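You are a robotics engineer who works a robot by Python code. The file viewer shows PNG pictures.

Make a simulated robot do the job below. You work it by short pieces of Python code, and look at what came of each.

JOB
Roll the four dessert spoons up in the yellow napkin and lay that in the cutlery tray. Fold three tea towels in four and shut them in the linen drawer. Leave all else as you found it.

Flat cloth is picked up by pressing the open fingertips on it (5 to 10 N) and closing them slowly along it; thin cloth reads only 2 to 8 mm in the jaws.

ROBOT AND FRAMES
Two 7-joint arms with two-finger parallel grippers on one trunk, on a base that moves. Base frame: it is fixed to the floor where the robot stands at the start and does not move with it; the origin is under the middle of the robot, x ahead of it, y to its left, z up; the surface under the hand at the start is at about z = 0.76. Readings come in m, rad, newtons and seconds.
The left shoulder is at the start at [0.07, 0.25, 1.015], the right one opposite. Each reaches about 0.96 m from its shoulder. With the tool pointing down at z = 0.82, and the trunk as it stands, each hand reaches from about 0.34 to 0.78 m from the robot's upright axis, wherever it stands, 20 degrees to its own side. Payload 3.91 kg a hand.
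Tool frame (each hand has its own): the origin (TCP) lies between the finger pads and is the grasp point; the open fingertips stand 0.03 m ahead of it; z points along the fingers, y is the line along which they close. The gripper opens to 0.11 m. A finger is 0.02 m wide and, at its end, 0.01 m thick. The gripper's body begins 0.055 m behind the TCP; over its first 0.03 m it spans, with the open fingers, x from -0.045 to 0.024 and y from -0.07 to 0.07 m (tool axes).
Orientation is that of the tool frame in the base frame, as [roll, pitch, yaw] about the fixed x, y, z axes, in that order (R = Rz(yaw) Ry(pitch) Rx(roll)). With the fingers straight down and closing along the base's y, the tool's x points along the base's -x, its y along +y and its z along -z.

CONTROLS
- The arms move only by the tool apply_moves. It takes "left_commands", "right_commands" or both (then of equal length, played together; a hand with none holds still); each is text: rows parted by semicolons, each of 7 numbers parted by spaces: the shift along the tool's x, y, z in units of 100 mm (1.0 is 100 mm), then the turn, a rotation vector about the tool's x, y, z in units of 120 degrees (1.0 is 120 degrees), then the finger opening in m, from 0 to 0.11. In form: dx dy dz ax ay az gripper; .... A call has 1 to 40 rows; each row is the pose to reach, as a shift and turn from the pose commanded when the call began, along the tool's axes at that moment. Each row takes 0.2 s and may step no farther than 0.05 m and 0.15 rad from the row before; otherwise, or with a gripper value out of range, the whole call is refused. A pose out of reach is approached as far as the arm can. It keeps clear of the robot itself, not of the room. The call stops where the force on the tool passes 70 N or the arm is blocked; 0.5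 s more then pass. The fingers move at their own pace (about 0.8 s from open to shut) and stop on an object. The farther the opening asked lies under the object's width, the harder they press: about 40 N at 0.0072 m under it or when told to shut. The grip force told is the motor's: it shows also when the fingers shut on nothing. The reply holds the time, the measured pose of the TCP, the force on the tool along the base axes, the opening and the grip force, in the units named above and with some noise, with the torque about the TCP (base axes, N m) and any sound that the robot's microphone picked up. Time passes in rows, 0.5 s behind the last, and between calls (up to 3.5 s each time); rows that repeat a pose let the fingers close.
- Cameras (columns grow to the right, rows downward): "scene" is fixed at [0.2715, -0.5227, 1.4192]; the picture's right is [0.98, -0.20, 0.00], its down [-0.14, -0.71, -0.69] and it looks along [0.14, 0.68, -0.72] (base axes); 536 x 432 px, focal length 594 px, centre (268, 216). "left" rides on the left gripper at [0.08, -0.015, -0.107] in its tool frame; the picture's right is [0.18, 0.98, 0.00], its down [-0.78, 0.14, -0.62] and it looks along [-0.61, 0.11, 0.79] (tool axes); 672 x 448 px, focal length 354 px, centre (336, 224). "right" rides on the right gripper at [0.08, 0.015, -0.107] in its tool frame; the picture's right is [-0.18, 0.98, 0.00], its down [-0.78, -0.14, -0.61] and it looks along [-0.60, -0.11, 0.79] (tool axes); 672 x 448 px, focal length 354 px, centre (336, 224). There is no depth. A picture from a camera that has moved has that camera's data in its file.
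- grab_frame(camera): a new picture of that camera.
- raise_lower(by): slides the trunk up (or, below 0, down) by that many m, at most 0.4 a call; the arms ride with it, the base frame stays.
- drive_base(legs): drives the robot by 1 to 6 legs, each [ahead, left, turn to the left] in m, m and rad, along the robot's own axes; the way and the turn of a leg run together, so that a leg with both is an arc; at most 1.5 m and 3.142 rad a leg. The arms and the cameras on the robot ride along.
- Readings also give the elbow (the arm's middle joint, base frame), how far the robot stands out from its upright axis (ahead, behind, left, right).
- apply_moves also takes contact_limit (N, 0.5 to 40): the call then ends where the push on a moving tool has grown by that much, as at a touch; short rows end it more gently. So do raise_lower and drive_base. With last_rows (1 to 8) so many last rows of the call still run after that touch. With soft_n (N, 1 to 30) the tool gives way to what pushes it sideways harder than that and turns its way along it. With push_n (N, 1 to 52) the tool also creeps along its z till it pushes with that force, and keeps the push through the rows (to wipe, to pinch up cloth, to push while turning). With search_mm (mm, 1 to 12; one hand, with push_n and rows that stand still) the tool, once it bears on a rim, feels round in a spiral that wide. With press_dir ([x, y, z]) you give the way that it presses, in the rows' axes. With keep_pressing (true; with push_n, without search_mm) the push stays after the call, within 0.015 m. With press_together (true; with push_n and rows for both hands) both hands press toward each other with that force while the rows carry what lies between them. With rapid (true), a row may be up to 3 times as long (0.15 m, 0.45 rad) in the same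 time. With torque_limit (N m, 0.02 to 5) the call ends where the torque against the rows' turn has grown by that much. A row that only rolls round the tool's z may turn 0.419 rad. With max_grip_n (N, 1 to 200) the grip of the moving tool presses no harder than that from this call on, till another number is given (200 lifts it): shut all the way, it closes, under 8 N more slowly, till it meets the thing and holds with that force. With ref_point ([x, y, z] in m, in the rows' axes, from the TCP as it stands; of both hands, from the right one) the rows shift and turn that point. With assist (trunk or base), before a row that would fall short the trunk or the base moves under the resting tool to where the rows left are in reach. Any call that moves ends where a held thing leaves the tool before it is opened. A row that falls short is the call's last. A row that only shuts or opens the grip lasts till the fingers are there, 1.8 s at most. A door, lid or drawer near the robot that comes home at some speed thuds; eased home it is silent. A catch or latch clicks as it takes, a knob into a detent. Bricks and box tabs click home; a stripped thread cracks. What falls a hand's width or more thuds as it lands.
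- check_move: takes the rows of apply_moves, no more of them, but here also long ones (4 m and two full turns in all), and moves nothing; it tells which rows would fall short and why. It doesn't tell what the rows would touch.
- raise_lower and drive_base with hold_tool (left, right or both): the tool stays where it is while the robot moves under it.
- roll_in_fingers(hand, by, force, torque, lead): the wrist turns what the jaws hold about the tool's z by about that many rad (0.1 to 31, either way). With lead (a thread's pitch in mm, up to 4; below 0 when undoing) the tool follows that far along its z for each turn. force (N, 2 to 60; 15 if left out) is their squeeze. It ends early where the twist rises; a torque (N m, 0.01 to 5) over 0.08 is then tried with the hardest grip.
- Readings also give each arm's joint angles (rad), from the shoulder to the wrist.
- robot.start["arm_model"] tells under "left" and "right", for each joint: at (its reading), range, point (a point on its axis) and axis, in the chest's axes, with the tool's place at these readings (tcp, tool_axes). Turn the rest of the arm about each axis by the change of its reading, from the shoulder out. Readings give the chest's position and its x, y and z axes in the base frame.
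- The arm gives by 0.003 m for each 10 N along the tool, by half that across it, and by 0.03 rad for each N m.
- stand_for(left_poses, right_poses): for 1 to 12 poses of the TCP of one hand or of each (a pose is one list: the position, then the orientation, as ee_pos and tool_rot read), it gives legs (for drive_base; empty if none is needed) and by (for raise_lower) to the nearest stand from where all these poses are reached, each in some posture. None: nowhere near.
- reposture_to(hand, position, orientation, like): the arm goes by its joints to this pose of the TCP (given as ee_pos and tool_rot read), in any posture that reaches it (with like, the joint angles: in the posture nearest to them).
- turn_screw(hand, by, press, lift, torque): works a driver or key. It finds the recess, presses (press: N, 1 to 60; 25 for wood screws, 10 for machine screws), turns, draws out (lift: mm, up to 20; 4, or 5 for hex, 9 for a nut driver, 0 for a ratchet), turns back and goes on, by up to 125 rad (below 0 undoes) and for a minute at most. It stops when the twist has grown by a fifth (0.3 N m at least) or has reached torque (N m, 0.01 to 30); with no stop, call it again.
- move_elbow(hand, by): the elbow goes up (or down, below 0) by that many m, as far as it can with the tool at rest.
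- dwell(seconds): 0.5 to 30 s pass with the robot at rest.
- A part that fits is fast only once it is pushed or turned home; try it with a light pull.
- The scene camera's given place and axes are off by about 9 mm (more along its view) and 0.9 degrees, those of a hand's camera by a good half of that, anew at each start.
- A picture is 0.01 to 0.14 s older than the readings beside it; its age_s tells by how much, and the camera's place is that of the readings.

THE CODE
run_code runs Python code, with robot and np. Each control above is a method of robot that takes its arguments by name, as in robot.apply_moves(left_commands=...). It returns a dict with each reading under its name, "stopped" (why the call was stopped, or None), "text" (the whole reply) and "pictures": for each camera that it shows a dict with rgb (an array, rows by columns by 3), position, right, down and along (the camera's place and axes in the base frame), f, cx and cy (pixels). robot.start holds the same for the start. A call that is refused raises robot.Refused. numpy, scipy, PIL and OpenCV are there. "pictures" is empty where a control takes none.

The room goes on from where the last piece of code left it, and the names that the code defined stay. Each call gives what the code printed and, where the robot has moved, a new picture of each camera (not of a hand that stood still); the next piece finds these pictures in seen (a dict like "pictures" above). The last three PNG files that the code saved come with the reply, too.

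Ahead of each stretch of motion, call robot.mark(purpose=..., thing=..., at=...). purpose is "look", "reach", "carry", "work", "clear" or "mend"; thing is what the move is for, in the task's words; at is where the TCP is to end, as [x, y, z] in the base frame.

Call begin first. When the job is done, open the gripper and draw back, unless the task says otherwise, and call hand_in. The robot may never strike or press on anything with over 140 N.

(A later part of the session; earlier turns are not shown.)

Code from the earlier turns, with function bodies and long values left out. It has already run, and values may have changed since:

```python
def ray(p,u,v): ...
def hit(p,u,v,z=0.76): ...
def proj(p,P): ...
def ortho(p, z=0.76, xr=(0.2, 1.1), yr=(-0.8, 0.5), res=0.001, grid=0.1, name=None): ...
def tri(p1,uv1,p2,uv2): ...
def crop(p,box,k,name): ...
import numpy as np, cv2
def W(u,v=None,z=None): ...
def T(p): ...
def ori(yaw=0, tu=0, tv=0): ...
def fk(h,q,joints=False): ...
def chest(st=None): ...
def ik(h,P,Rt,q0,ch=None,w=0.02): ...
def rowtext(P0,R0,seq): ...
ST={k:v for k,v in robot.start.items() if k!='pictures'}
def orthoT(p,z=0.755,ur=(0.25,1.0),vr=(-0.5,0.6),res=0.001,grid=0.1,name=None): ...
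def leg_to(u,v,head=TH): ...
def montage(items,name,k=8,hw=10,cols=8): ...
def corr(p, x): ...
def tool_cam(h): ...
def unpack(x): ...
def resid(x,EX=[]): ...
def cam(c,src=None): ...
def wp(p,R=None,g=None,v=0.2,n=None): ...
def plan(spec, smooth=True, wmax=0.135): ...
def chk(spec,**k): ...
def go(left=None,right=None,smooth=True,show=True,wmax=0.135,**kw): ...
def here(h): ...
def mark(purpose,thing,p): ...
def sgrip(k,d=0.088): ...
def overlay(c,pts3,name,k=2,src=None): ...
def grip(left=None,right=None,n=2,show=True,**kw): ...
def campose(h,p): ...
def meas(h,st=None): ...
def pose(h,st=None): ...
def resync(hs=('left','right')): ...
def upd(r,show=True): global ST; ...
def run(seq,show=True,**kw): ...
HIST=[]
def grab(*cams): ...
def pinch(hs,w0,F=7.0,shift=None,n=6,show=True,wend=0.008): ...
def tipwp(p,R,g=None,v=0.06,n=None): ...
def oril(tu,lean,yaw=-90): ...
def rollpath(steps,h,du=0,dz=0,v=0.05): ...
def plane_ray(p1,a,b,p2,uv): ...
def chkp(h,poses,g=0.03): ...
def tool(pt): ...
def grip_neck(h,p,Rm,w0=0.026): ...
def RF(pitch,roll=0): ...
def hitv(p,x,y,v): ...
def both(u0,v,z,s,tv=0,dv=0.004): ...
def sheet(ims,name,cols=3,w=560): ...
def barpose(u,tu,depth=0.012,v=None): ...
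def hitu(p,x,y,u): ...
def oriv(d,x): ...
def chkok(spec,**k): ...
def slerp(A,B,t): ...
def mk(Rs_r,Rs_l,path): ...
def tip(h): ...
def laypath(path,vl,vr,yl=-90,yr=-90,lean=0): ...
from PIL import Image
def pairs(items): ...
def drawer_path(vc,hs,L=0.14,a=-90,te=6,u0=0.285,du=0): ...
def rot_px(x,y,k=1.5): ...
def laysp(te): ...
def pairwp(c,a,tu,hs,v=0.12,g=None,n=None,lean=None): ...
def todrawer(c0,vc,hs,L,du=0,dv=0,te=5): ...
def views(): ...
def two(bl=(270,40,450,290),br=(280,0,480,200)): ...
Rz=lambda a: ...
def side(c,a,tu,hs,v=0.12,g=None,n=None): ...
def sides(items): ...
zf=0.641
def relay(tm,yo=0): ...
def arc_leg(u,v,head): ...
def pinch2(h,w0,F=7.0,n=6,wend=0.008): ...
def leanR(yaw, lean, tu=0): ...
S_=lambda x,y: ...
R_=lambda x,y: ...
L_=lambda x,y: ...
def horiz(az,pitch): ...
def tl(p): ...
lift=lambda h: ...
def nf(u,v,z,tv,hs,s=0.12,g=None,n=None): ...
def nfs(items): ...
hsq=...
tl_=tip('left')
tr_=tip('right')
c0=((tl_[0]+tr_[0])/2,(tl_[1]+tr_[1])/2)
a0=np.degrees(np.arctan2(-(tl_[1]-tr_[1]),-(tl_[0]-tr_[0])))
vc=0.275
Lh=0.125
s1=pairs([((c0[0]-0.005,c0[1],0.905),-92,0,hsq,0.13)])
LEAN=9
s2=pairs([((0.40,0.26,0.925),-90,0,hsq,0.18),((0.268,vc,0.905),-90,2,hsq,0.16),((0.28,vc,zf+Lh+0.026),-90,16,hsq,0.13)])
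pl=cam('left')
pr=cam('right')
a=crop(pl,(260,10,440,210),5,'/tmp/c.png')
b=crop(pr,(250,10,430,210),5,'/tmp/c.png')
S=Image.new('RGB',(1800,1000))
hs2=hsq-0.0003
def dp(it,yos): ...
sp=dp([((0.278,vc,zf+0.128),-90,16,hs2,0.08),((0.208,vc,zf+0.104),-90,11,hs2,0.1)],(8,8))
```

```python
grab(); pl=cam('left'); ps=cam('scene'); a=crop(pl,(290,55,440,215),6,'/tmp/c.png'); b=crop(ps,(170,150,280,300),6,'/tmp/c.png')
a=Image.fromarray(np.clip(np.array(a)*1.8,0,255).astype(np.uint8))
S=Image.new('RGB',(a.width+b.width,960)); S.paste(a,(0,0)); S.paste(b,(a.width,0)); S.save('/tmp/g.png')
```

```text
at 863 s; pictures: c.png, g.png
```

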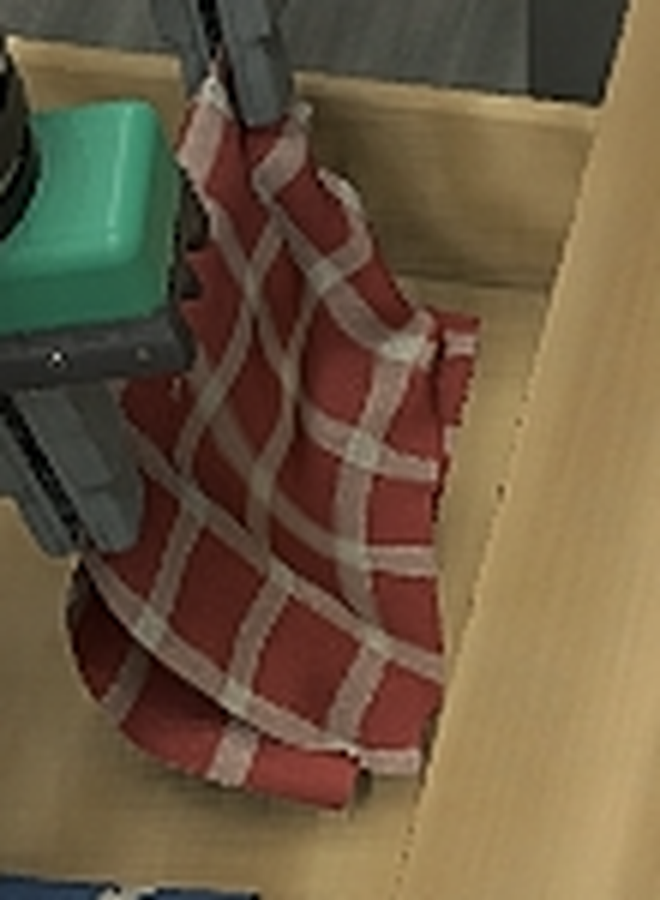

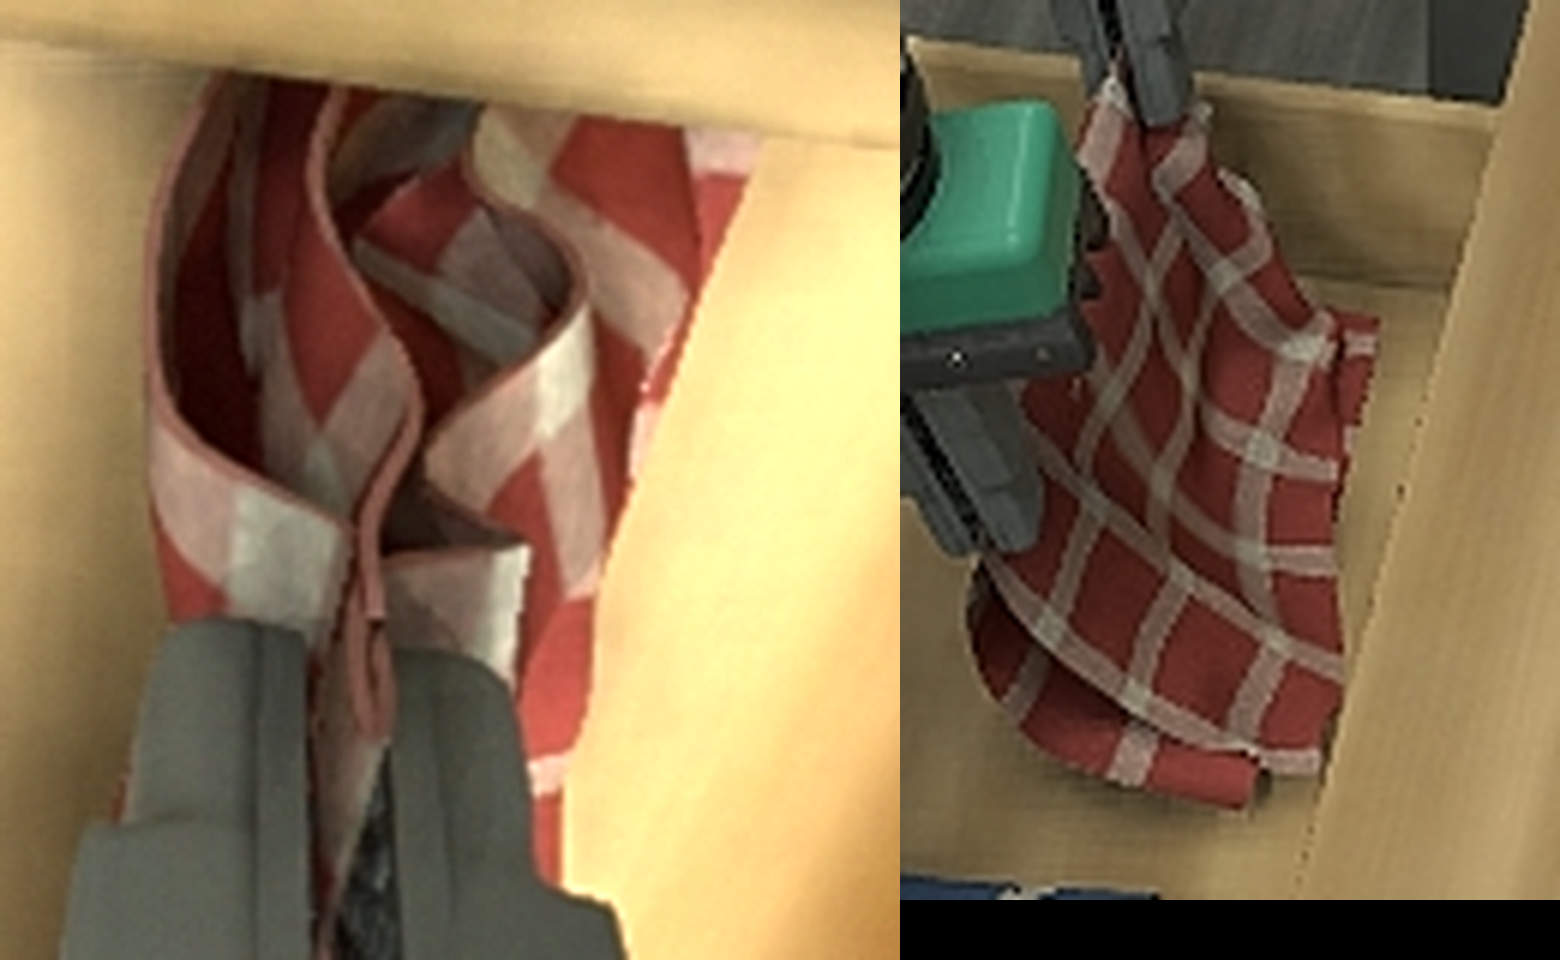

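```python
sp=dp([((0.166,vc,zf+0.05),-90,5,hs2,0.1),((0.146,vc,zf+0.019),-90,2,hs2,0.07)],(8,8))
if chkok(sp): r=go(**sp)
grab(); ps=cam('scene'); crop(ps,(140,150,280,310),6,'/tmp/g.png')
```

```text
7 rows: every row is in reach
L uvz [0.1446 0.3618 0.6909] zdir [ 0.03 -0.16 -0.99] yaw -90 w 0.0037 gf 40.0 F [ 0.4 -0.   0.8] q [ 0.91  0.58 -2.21  2.16  0.36 -1.11  0.47]
R uvz [0.1451 0.1876 0.6913] zdir [ 0.04  0.15 -0.99] yaw 98 w 0.0037 gf 40.0 F [-0.1 -0.5  4.3] q [ 0.23  0.6  -1.44  2.12 -2.86  1.4   2.88]
at 865 s; pictures: scene, right, left, g.png
```

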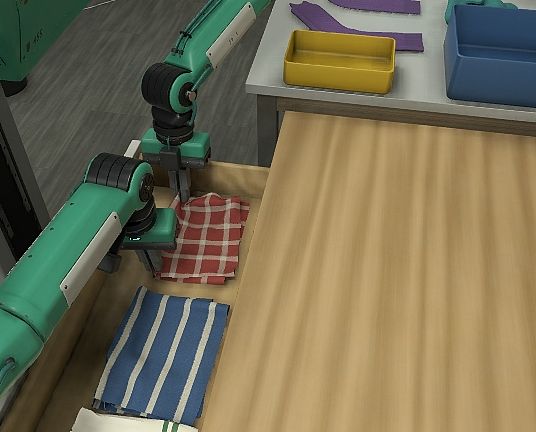

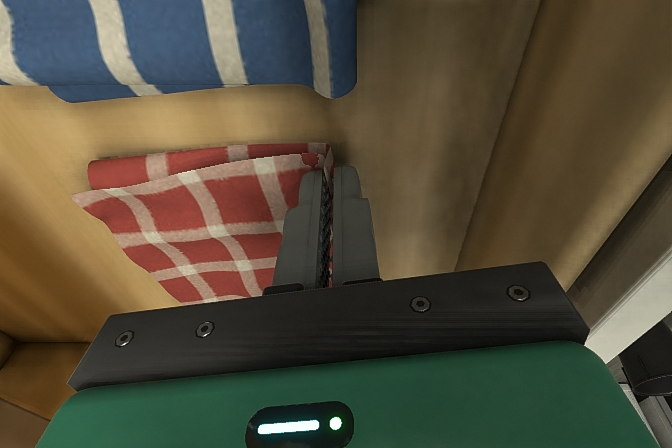

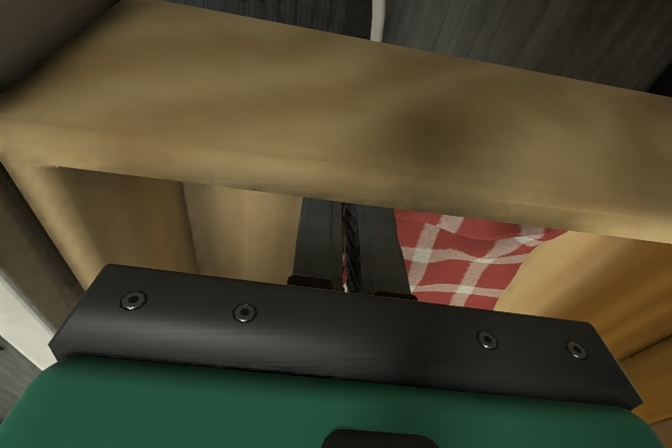

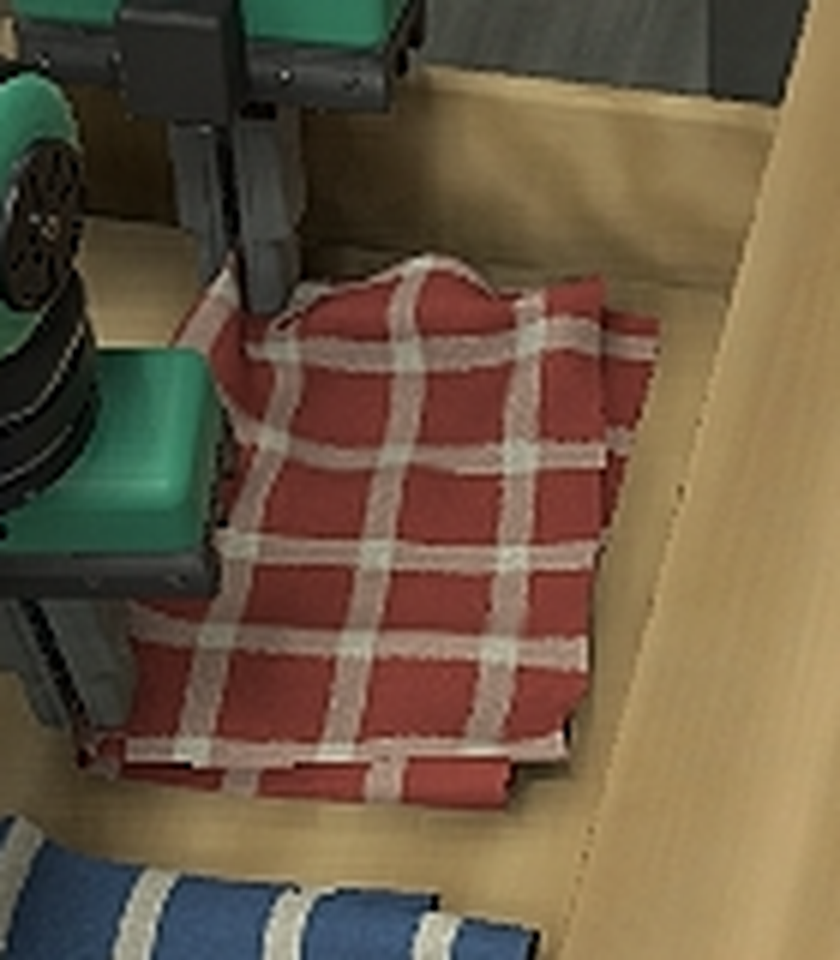

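```python
mark('clear','red tea towel',[0.22,vc+0.07,0.86])
it=[((0.146,vc,0.663),-90,1,hs2,0.05,0.012,2),((0.144,vc,0.671),-90,0,hs2,0.05,0.024,2),((0.126,vc,0.681),-90,-3,hs2,0.06,0.026,2),((0.137,vc,0.725),-90,-3,hs2,0.12,0.03),((0.21,vc-0.02,0.82),-90,0,0.105,0.2,0.044)]
sp=dp(it,(8,8,8,10,25))
if chkok(sp): r=go(**sp,max_grip_n=200)
grab(); pl=cam('left'); pr=cam('right'); ps=cam('scene')
sheet([orthoT(p,z=0.650,ur=(0.07,0.34),vr=(0.12,0.44),res=0.0005,grid=0.05) for p in (pl,pr,ps)],'/tmp/s.png',cols=3,w=640)
```

```text
12 rows: every row is in reach
L uvz [0.2097 0.3655 0.8499] zdir [-0.   -0.15 -0.99] yaw -90 w 0.0439 gf 0.1 F [0.1 0.1 0.4] q [ 1.26  0.66 -2.05  2.44  0.83 -1.22  0.37]
R uvz [0.2087 0.1449 0.8495] zdir [-0.01  0.16 -0.99] yaw 115 w 0.0436 gf 0.1 F [-0.7 -0.1  0.5] q [ 0.51  0.72 -1.28  2.44 -2.41  1.64  2.62]
at 868 s; pictures: scene, right, left, s.png
```

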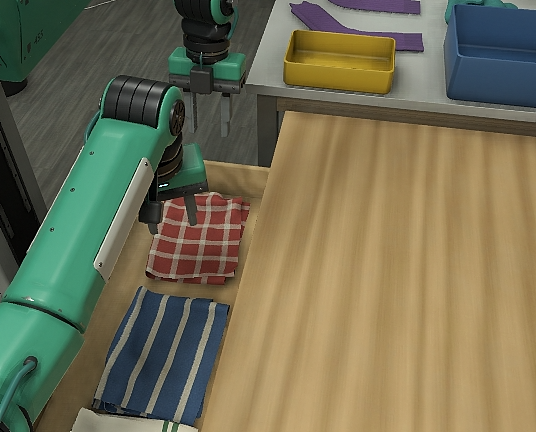

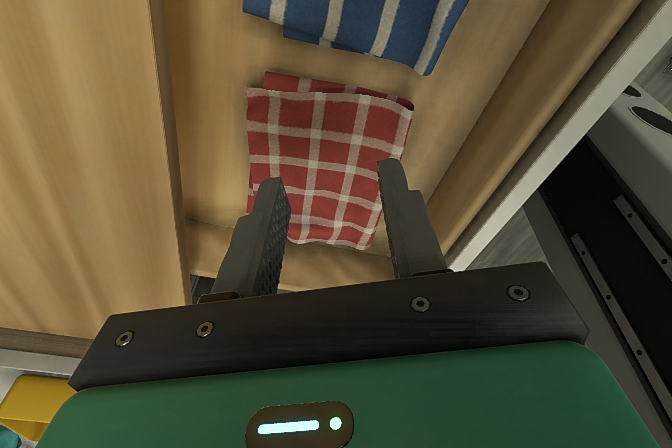

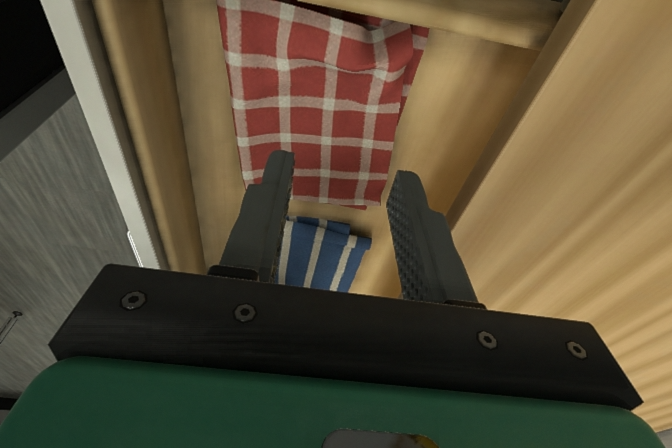

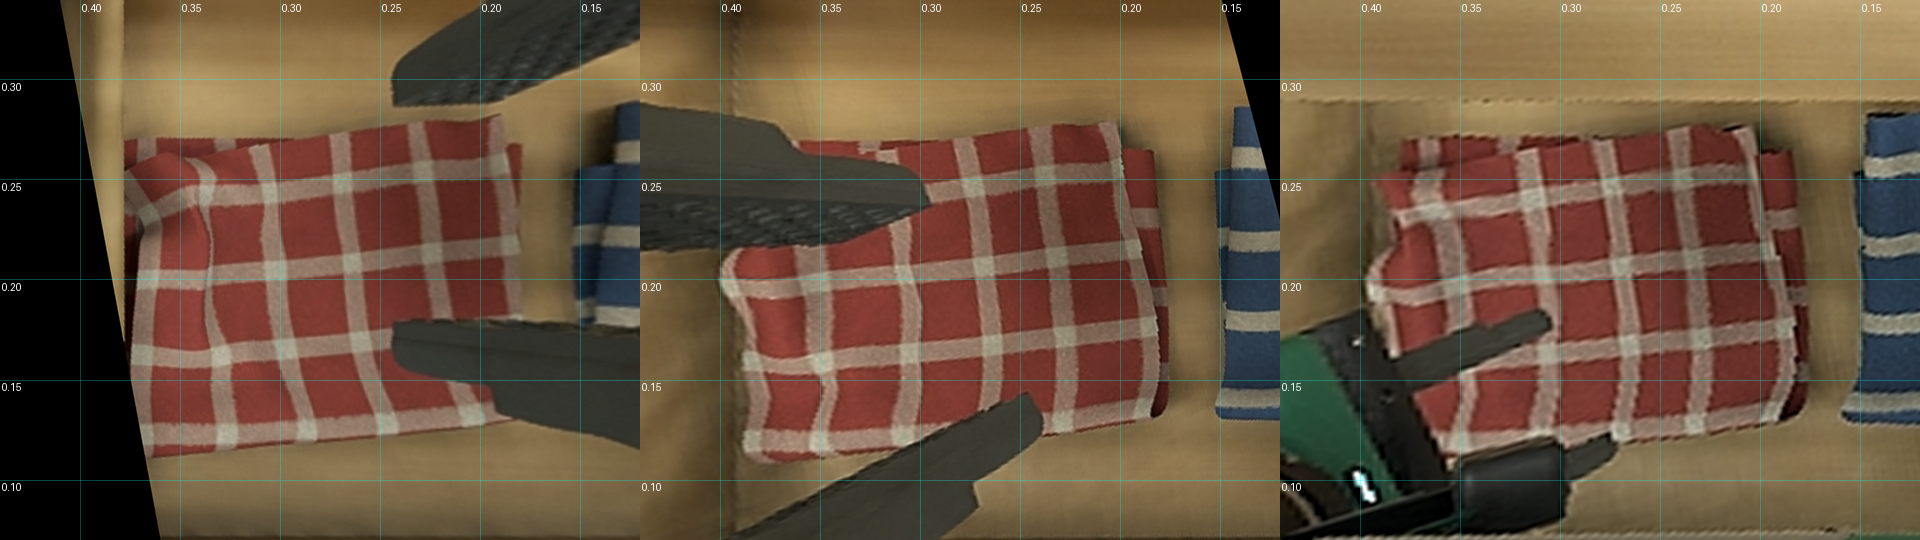

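```python
a=crop(pl,(290,0,450,120),6,'/tmp/c.png'); b=crop(ps,(170,180,260,240),9,'/tmp/c.png')
a=Image.fromarray(np.clip(np.array(a)*1.4,0,255).astype(np.uint8))
S=Image.new('RGB',(a.width+b.width,720)); S.paste(a,(0,0)); S.paste(b,(a.width,0)); S.save('/tmp/g.png')
def from_ortho(p,u,v,z=0.65): return proj(p,W([u,v,z])[None])[0][0]
for nm,l_,s_ in [('k0 x2',(0.2,0.367),(0.193,0.392)),('k1 x2',(0.2,0.337),(0.196,0.352)),('k1 x1',(0.241,0.342),(0.235,0.363)),('k2 x2',(0.203,0.303),(0.2,0.311)),('k3 x2',(0.208,0.266),(0.205,0.273)),('k0 x1',(0.231,0.366),(0.229,0.38))]:
    p,e=tri(pl,from_ortho(pl,*l_),ps,from_ortho(ps,*s_)); print(nm,T(p).round(3),round(e,4))
```

```text
k0 x2 [0.199 0.373 0.669] 0.0005
k1 x2 [0.2   0.342 0.661] 0.0003
k1 x1 [0.239 0.348 0.665] 0.0005
k2 x2 [0.202 0.306 0.656] 0.0011
k3 x2 [0.207 0.269 0.655] 0.0013
k0 x1 [0.231 0.37  0.66 ] 0.0022
at 868 s; pictures: c.png, g.png
```

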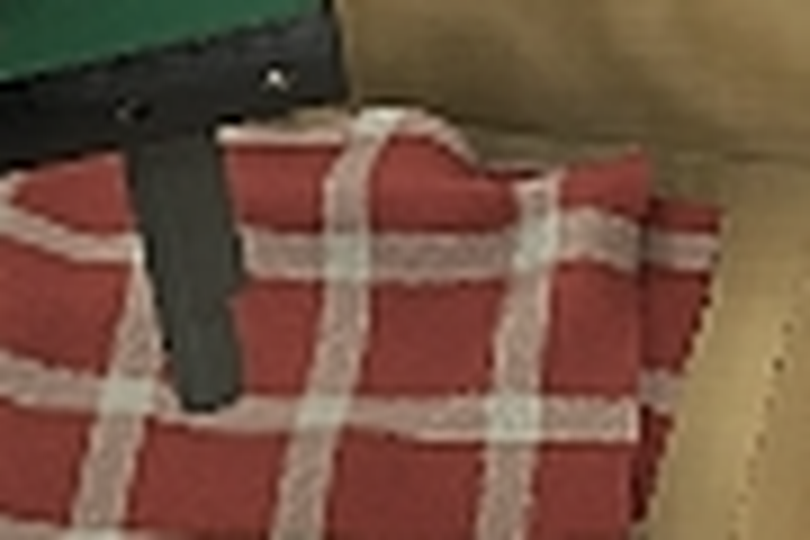

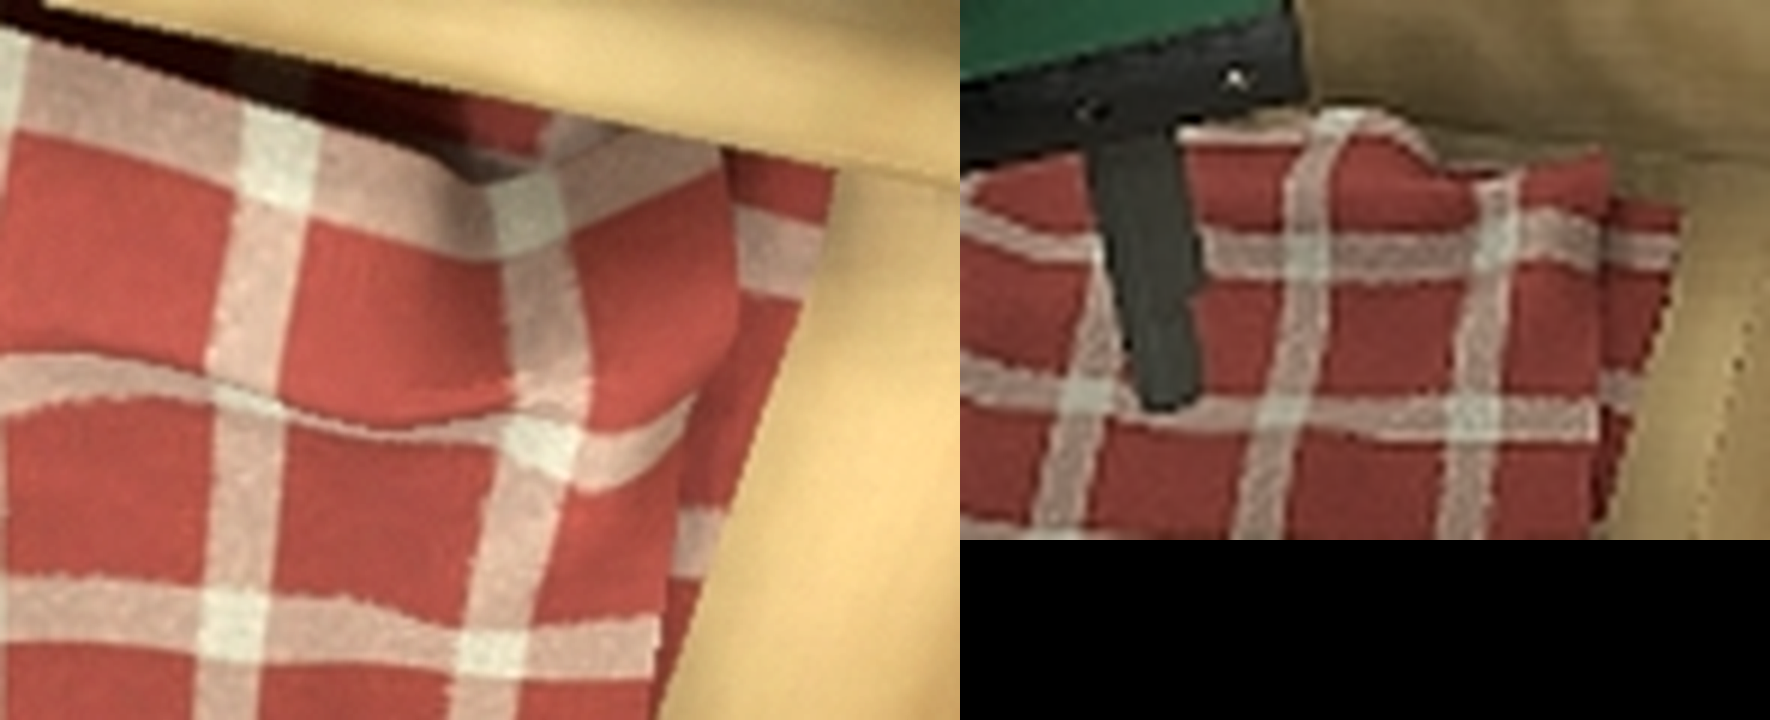

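```python
n=len(HIST); print(n)
for i in range(n-14,n): print(i, T(HIST[i]['left']['position']).round(3))
def br(im,k=1.3): return Image.fromarray(np.clip(np.array(im)*k,0,255).astype(np.uint8))
idx=[i for i in range(n-14,n)]
ims=[br(Image.fromarray(HIST[i]['left']['rgb']).crop((330,0,672,228))) for i in idx[2:]]
sheet(ims,'/tmp/s.png',cols=3,w=660)
```

```text
156
142 [0.516 0.238 1.435]
143 [0.516 0.237 1.435]
144 [0.599 0.483 1.182]
145 [0.281 0.215 1.021]
146 [0.478 0.419 1.003]
147 [0.478 0.419 1.003]
148 [0.476 0.421 1.001]
149 [0.485 0.418 0.931]
150 [0.529 0.421 0.897]
151 [0.49  0.418 0.895]
152 [0.228 0.458 0.906]
153 [0.166 0.46  0.86 ]
154 [0.127 0.458 0.784]
155 [0.195 0.461 0.945]
at 868 s; pictures: s.png
```

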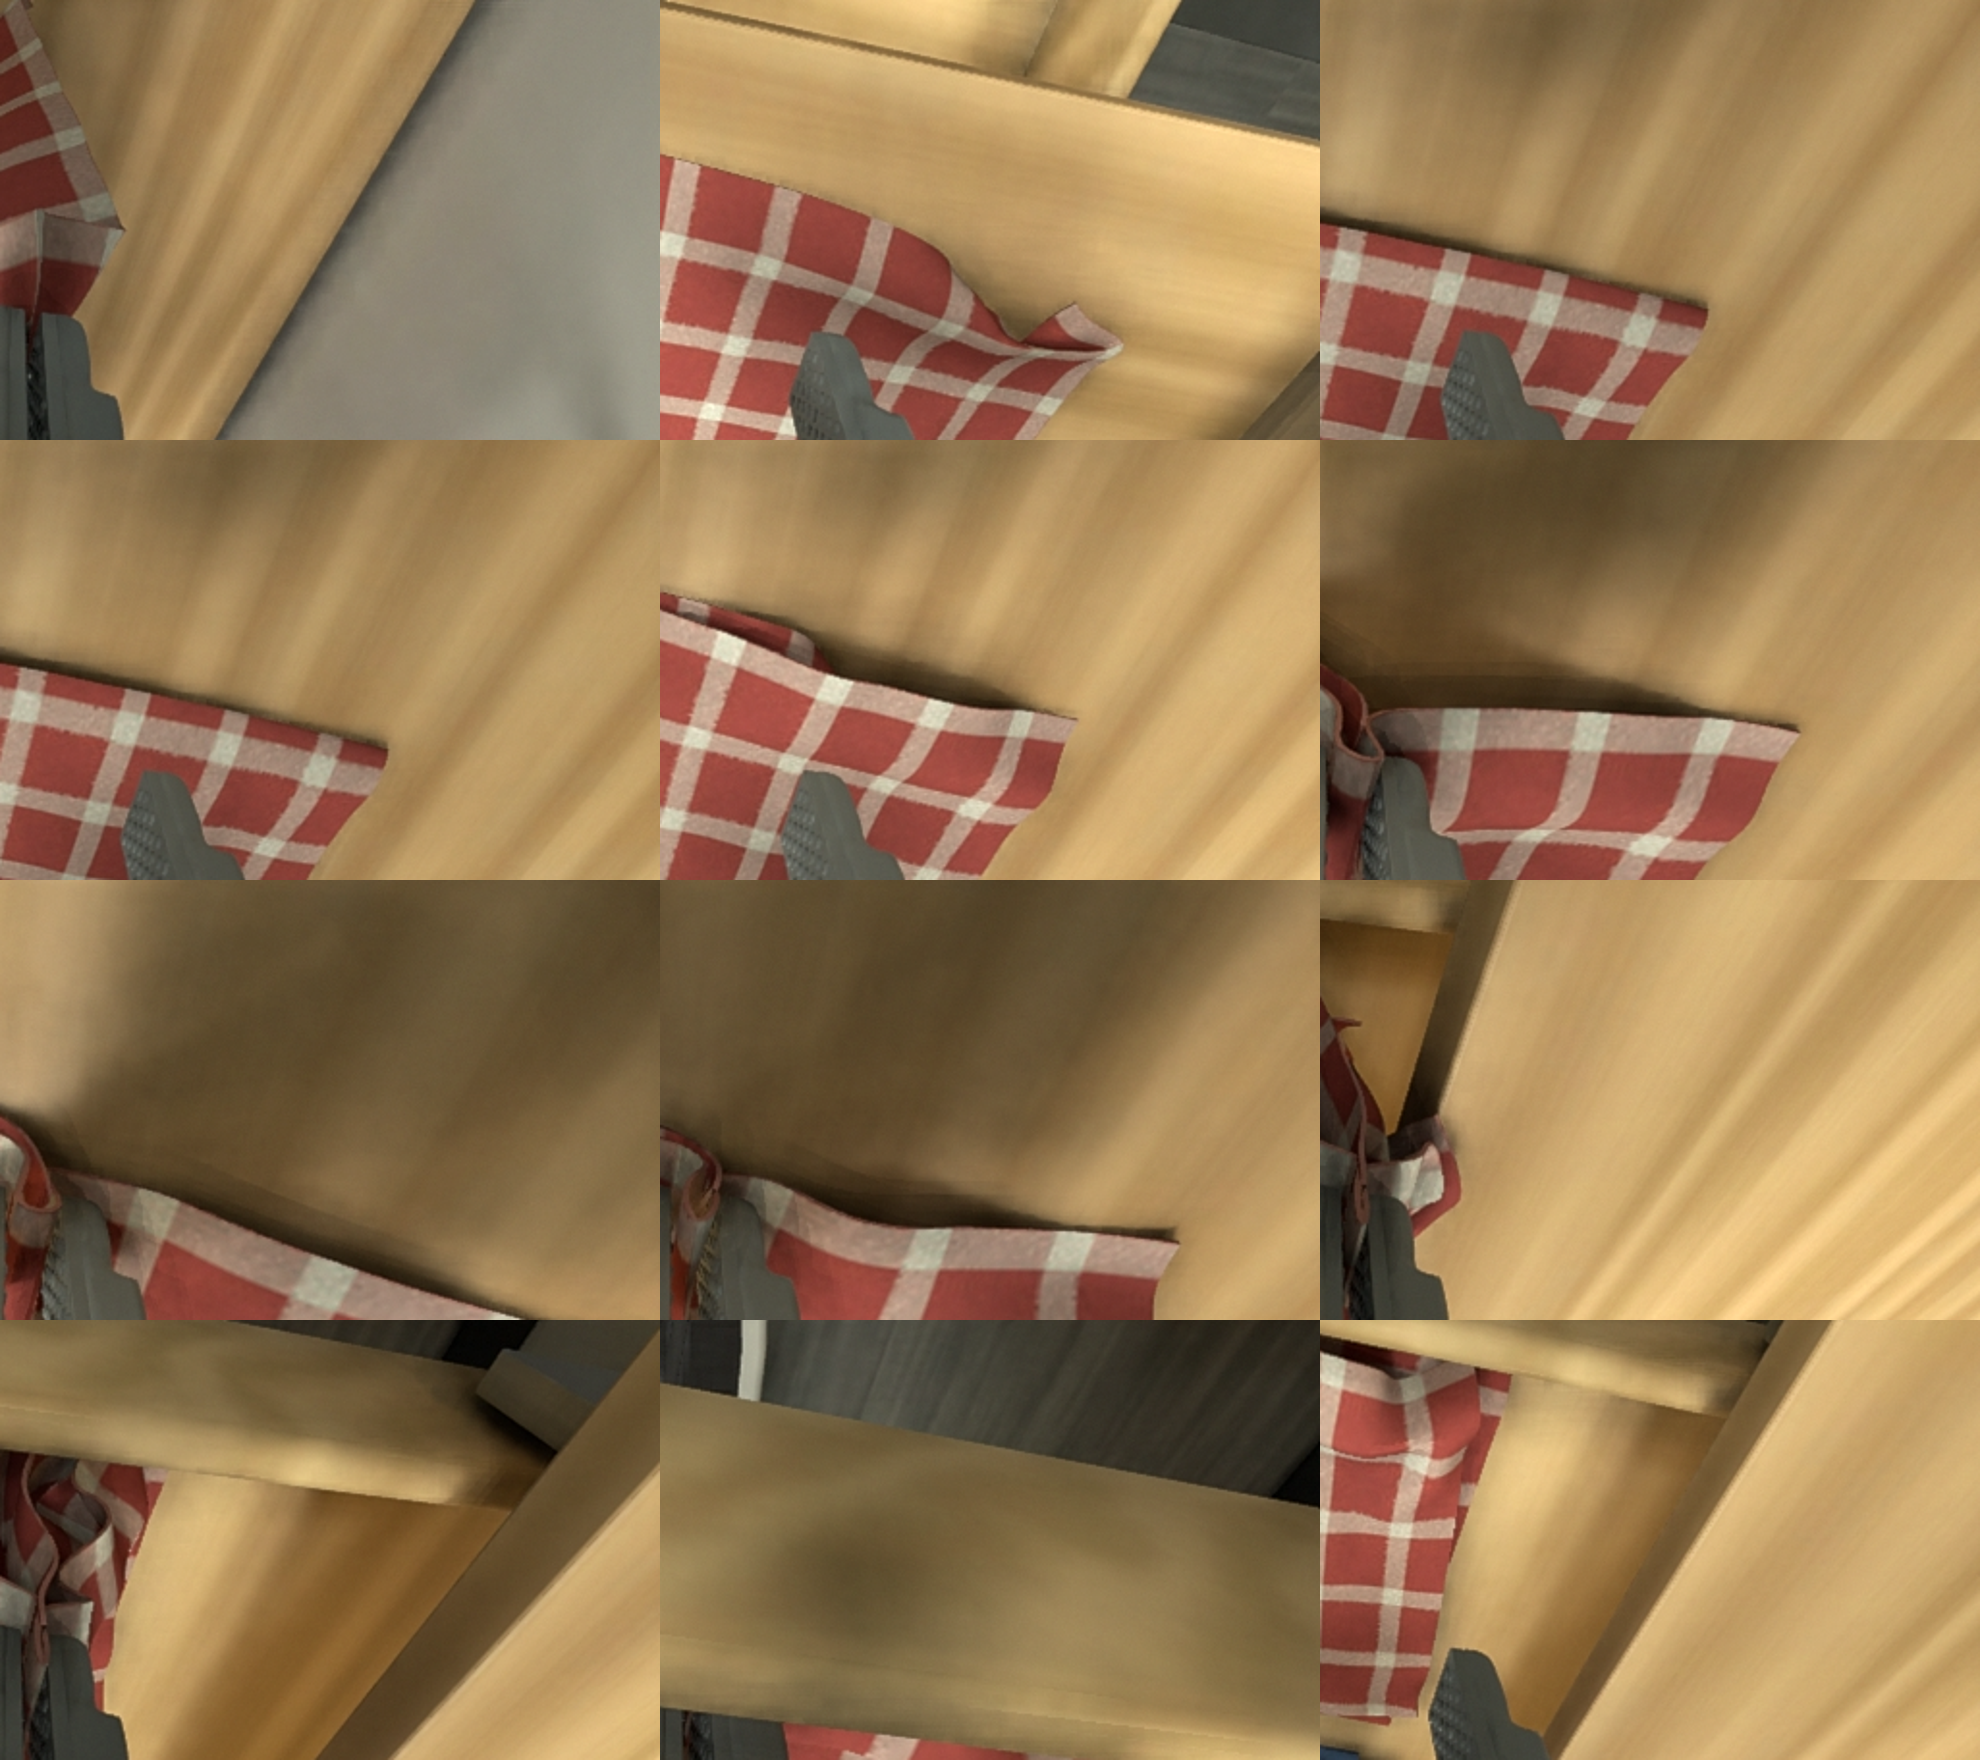

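```python
pl=cam('left',HIST[155]); ps=cam('scene',HIST[155])
Lc=lambda x,y:(290+x/6,y/6); Sc=lambda x,y:(170+(x-960)/9,180+y/9)
for nm,l_,s_ in [('corner',(720,150),(1604,152)),('k1 end',(688,420),(1602,250)),('k2 end',(659,645),(1597,420)),('under k end',(815,262),(1677,250)),('under k2',(712,545),(1636,392)),('edge x1',(522,178),(1497,178))]:
    p,e=tri(pl,Lc(*l_),ps,Sc(*s_)); print(nm,T(p).round(4),round(e,4))
print(here('left'),here('right'))
```

```text
corner [0.2529 0.381  0.6613] 0.0012
k1 end [0.2589 0.3502 0.6641] 0.0015
k2 end [0.2663 0.3136 0.6543] 0.0007
under k end [0.2712 0.3671 0.6498] 0.0001
under k2 [0.2708 0.3273 0.6488] 0.0001
edge x1 [0.2314 0.3728 0.6582] 0.0025
[0.2099 0.3649 0.8497] [0.2097 0.1452 0.8496]
at 868 s; pictures: none, as the robot has not moved
```

```python
Rq=ori(-90,10,-4); zq=T(Rq[:,2]); Tq=np.array([0.250,0.368,0.6505])
mark('mend','red tea towel',Tq-0.03*zq)
Lw=[tipwp(Tq-0.075*zq+[-0.004,0,0],Rq,0.034,0.16),tipwp(Tq-0.025*zq,Rq,0.034,0.1)]
if chkok(dict(left=Lw+[tipwp(Tq,Rq)])):
    r=go(left=Lw,show=False)
    r=go(left=[tipwp(Tq,Rq,0.034,0.04)],smooth=False,contact_limit=3,show=False); print(r['stopped'],tip('left'),T(ST['left_ft_force']))
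    t0=tip('left')
    r=go(left=[tipwp(t0+[0,0,0.001],Rq,0.014,0.05,4),tipwp(t0+[0,0,0.003],Rq,0.0,0.05,3)],smooth=False)
grab(); crop(cam('scene'),(150,150,280,300),6,'/tmp/g.png')
```

```text
10 rows: every row is in reach
stopped in row 4 (left hand): the force on the tool changed by as much as was asked; the commanded pose now lies on the row's line, as far along as the tool got [0.249  0.3673 0.6556] [-0.4624  0.3553  1.5   ]
L uvz [0.2427 0.3712 0.6867] zdir [ 0.17 -0.07 -0.98] yaw -90 w 0.0027 gf 11.5 F [ 0.1 -1.1  0.2] q [ 1.02  0.55 -2.17  2.06  0.43 -1.14  0.41]
at 879 s; pictures: scene, left, g.png
```

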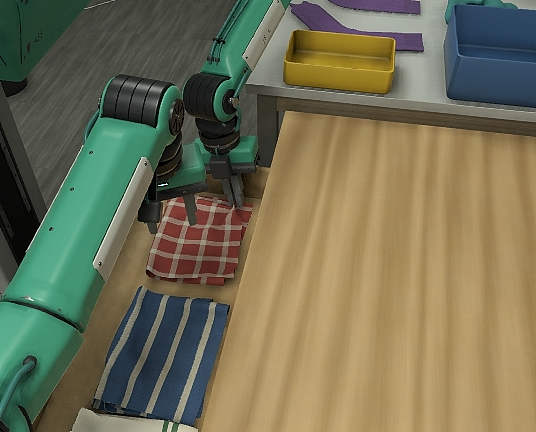

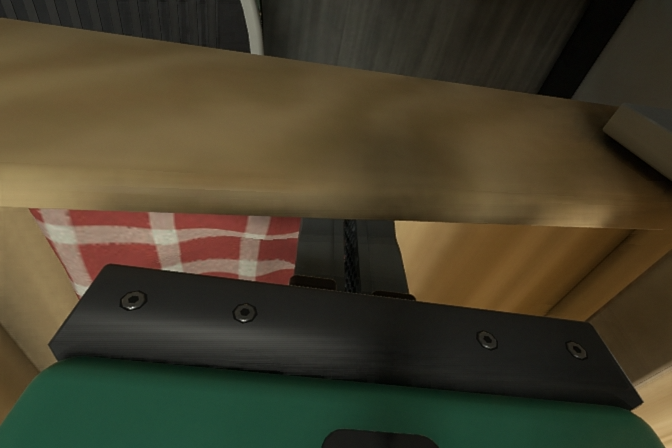

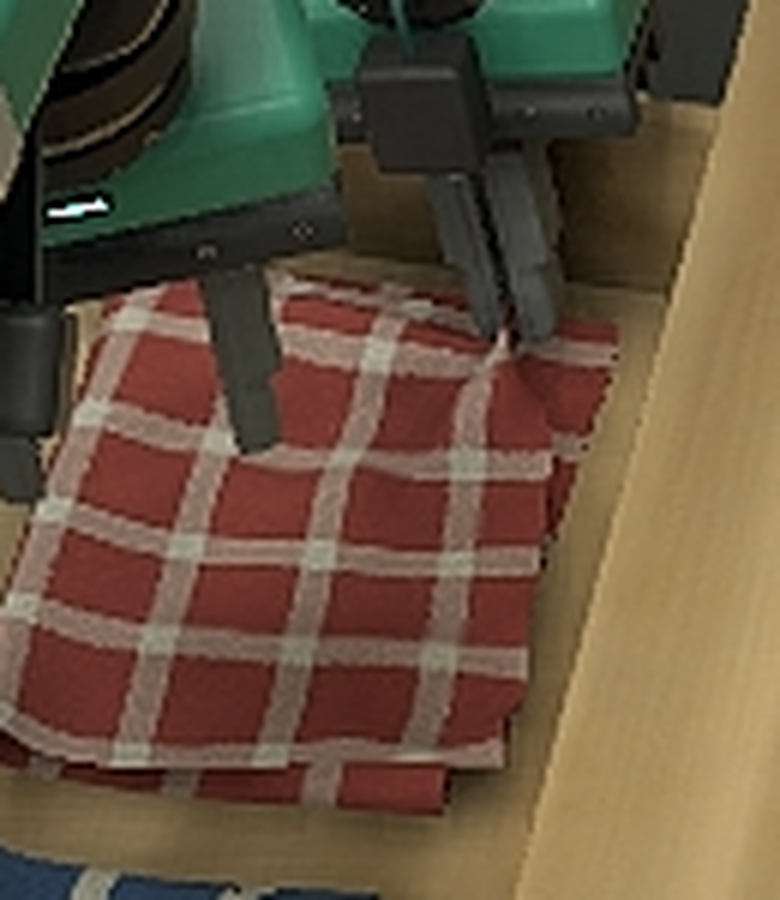

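```python
Lw=[tipwp([0.243,0.36,0.68],ori(-90,10,0),v=0.08),tipwp([0.205,0.315,0.73],ori(-90,5,10),v=0.1)]
if chkok(dict(left=Lw)): r=go(left=Lw,max_grip_n=30)
grab(); a=br(crop(cam('left'),(230,0,500,220),4,'/tmp/c.png')); b=crop(cam('scene'),(150,150,280,300),6,'/tmp/c.png')
S=Image.new('RGB',(a.width+b.width,900)); S.paste(a,(0,0)); S.paste(b,(a.width,0)); S.save('/tmp/g.png')
```

```text
6 rows: every row is in reach
L uvz [0.2022 0.3094 0.7596] zdir [ 0.09  0.17 -0.98] yaw -90 w 0.0026 gf 39.5 F [-0.2 -0.1 -0.7] q [ 1.05  0.29 -2.07  2.13  0.79 -1.56  0.49]
at 880 s; pictures: scene, left, c.png, g.png
```

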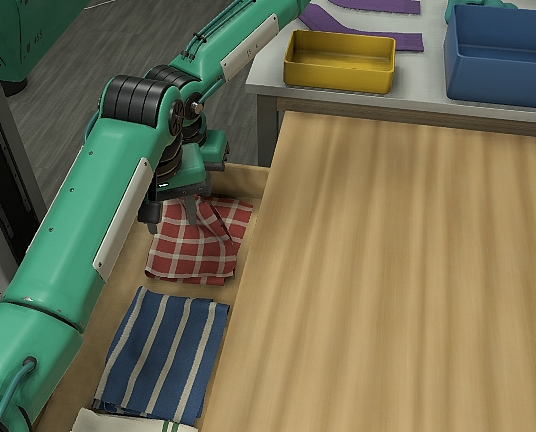

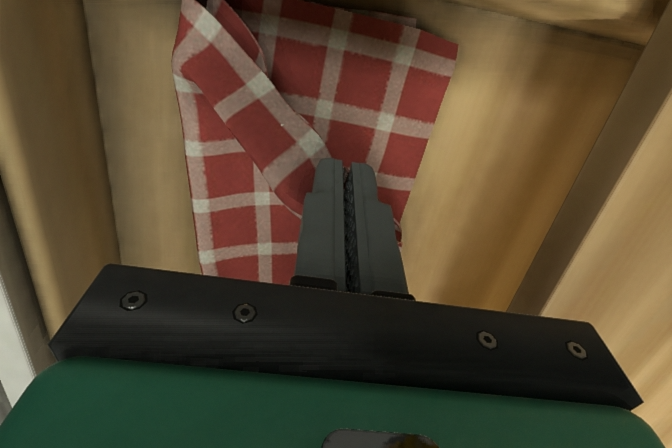

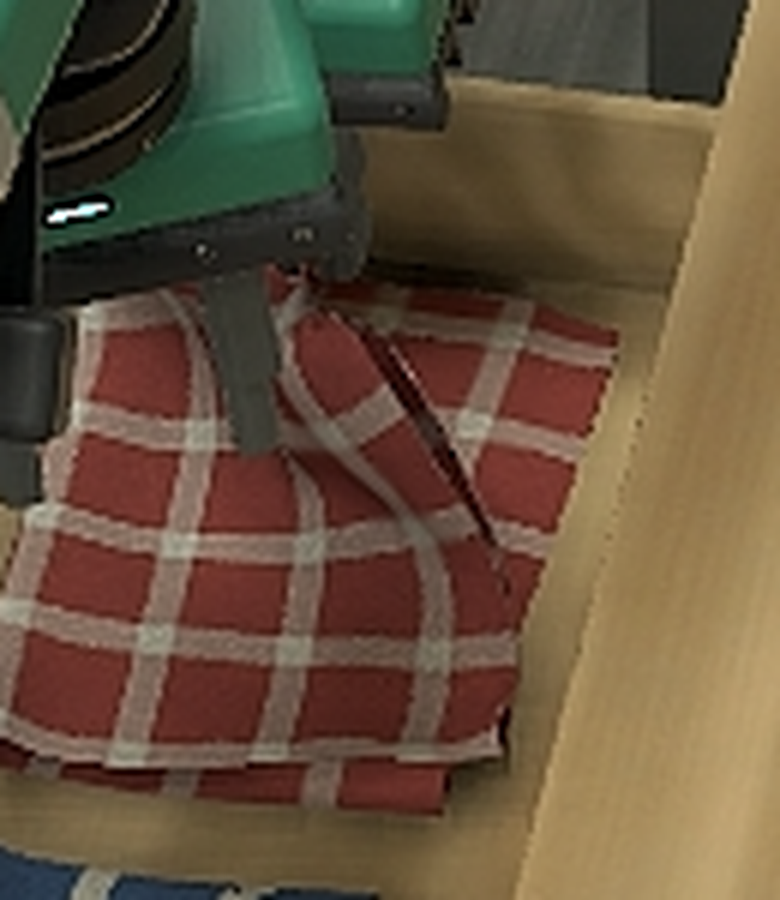

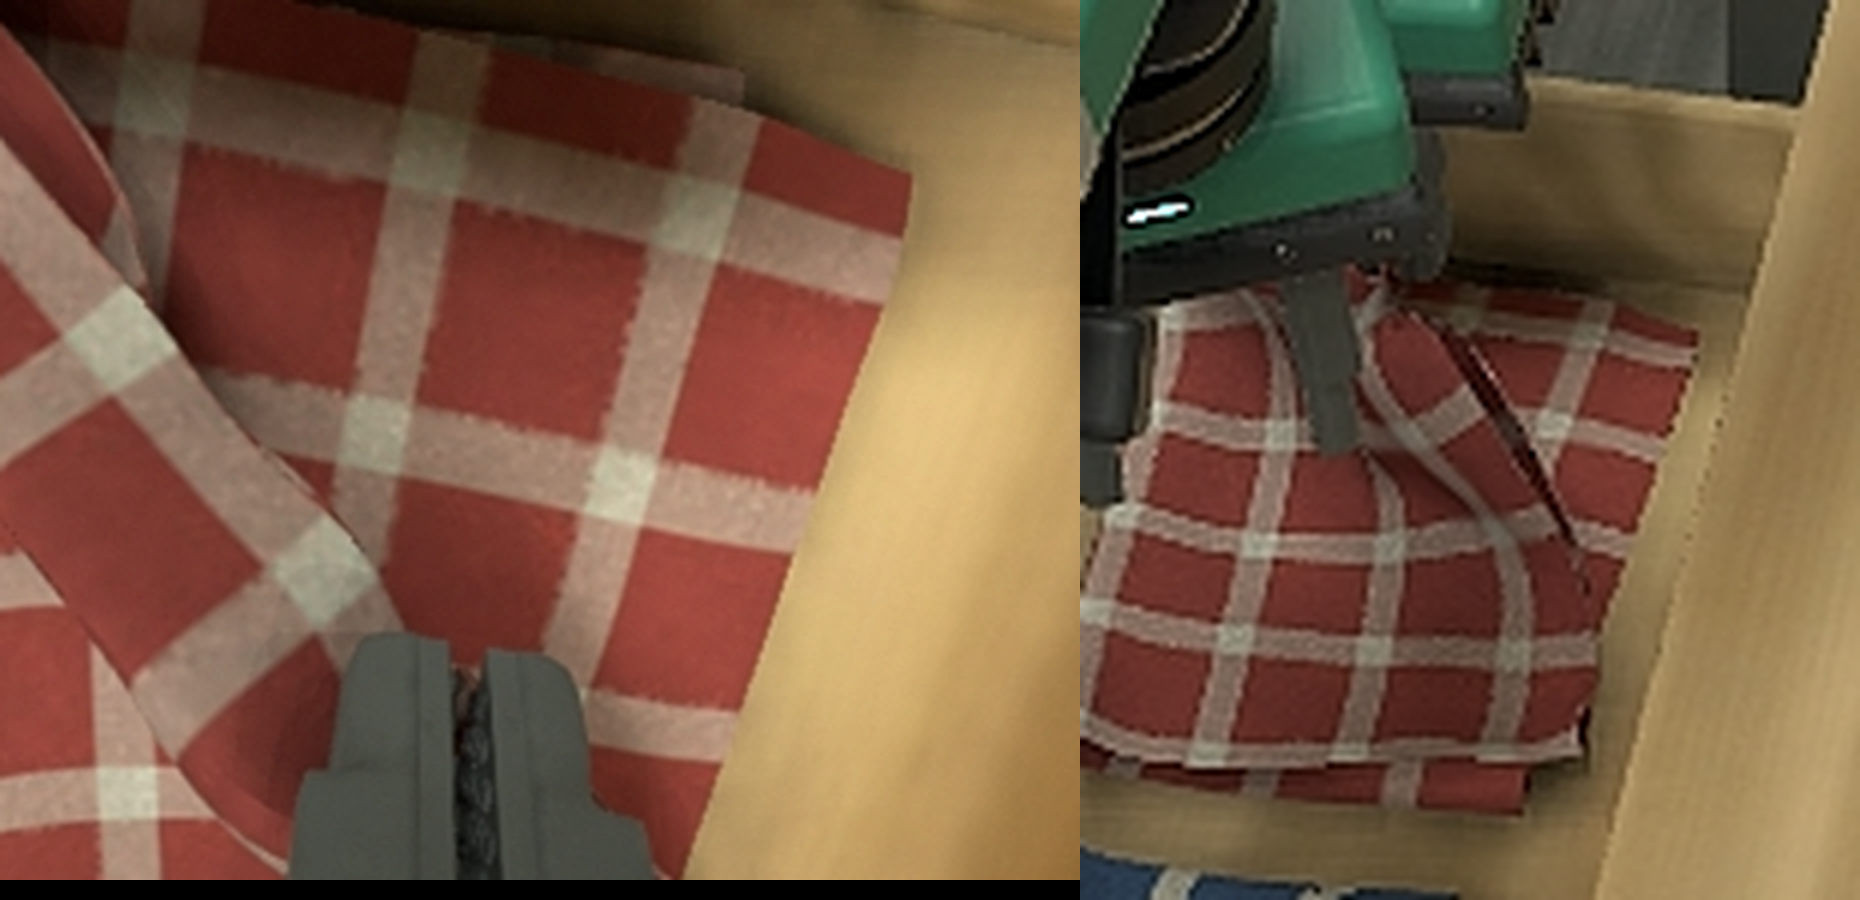

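```python
grab(); a=br(crop(cam('left'),(170,0,400,240),4,'/tmp/c.png')); b=br(crop(cam('scene'),(185,185,255,260),12,'/tmp/c.png'),1.2)
S=Image.new('RGB',(a.width+b.width,960)); S.paste(a,(0,0)); S.paste(b,(a.width,0)); S.save('/tmp/g.png')
br(crop(cam('right'),(200,60,460,290),4,'/tmp/c.png')).save('/tmp/c.png')
```

```text
at 881 s; pictures: g.png, c.png
```

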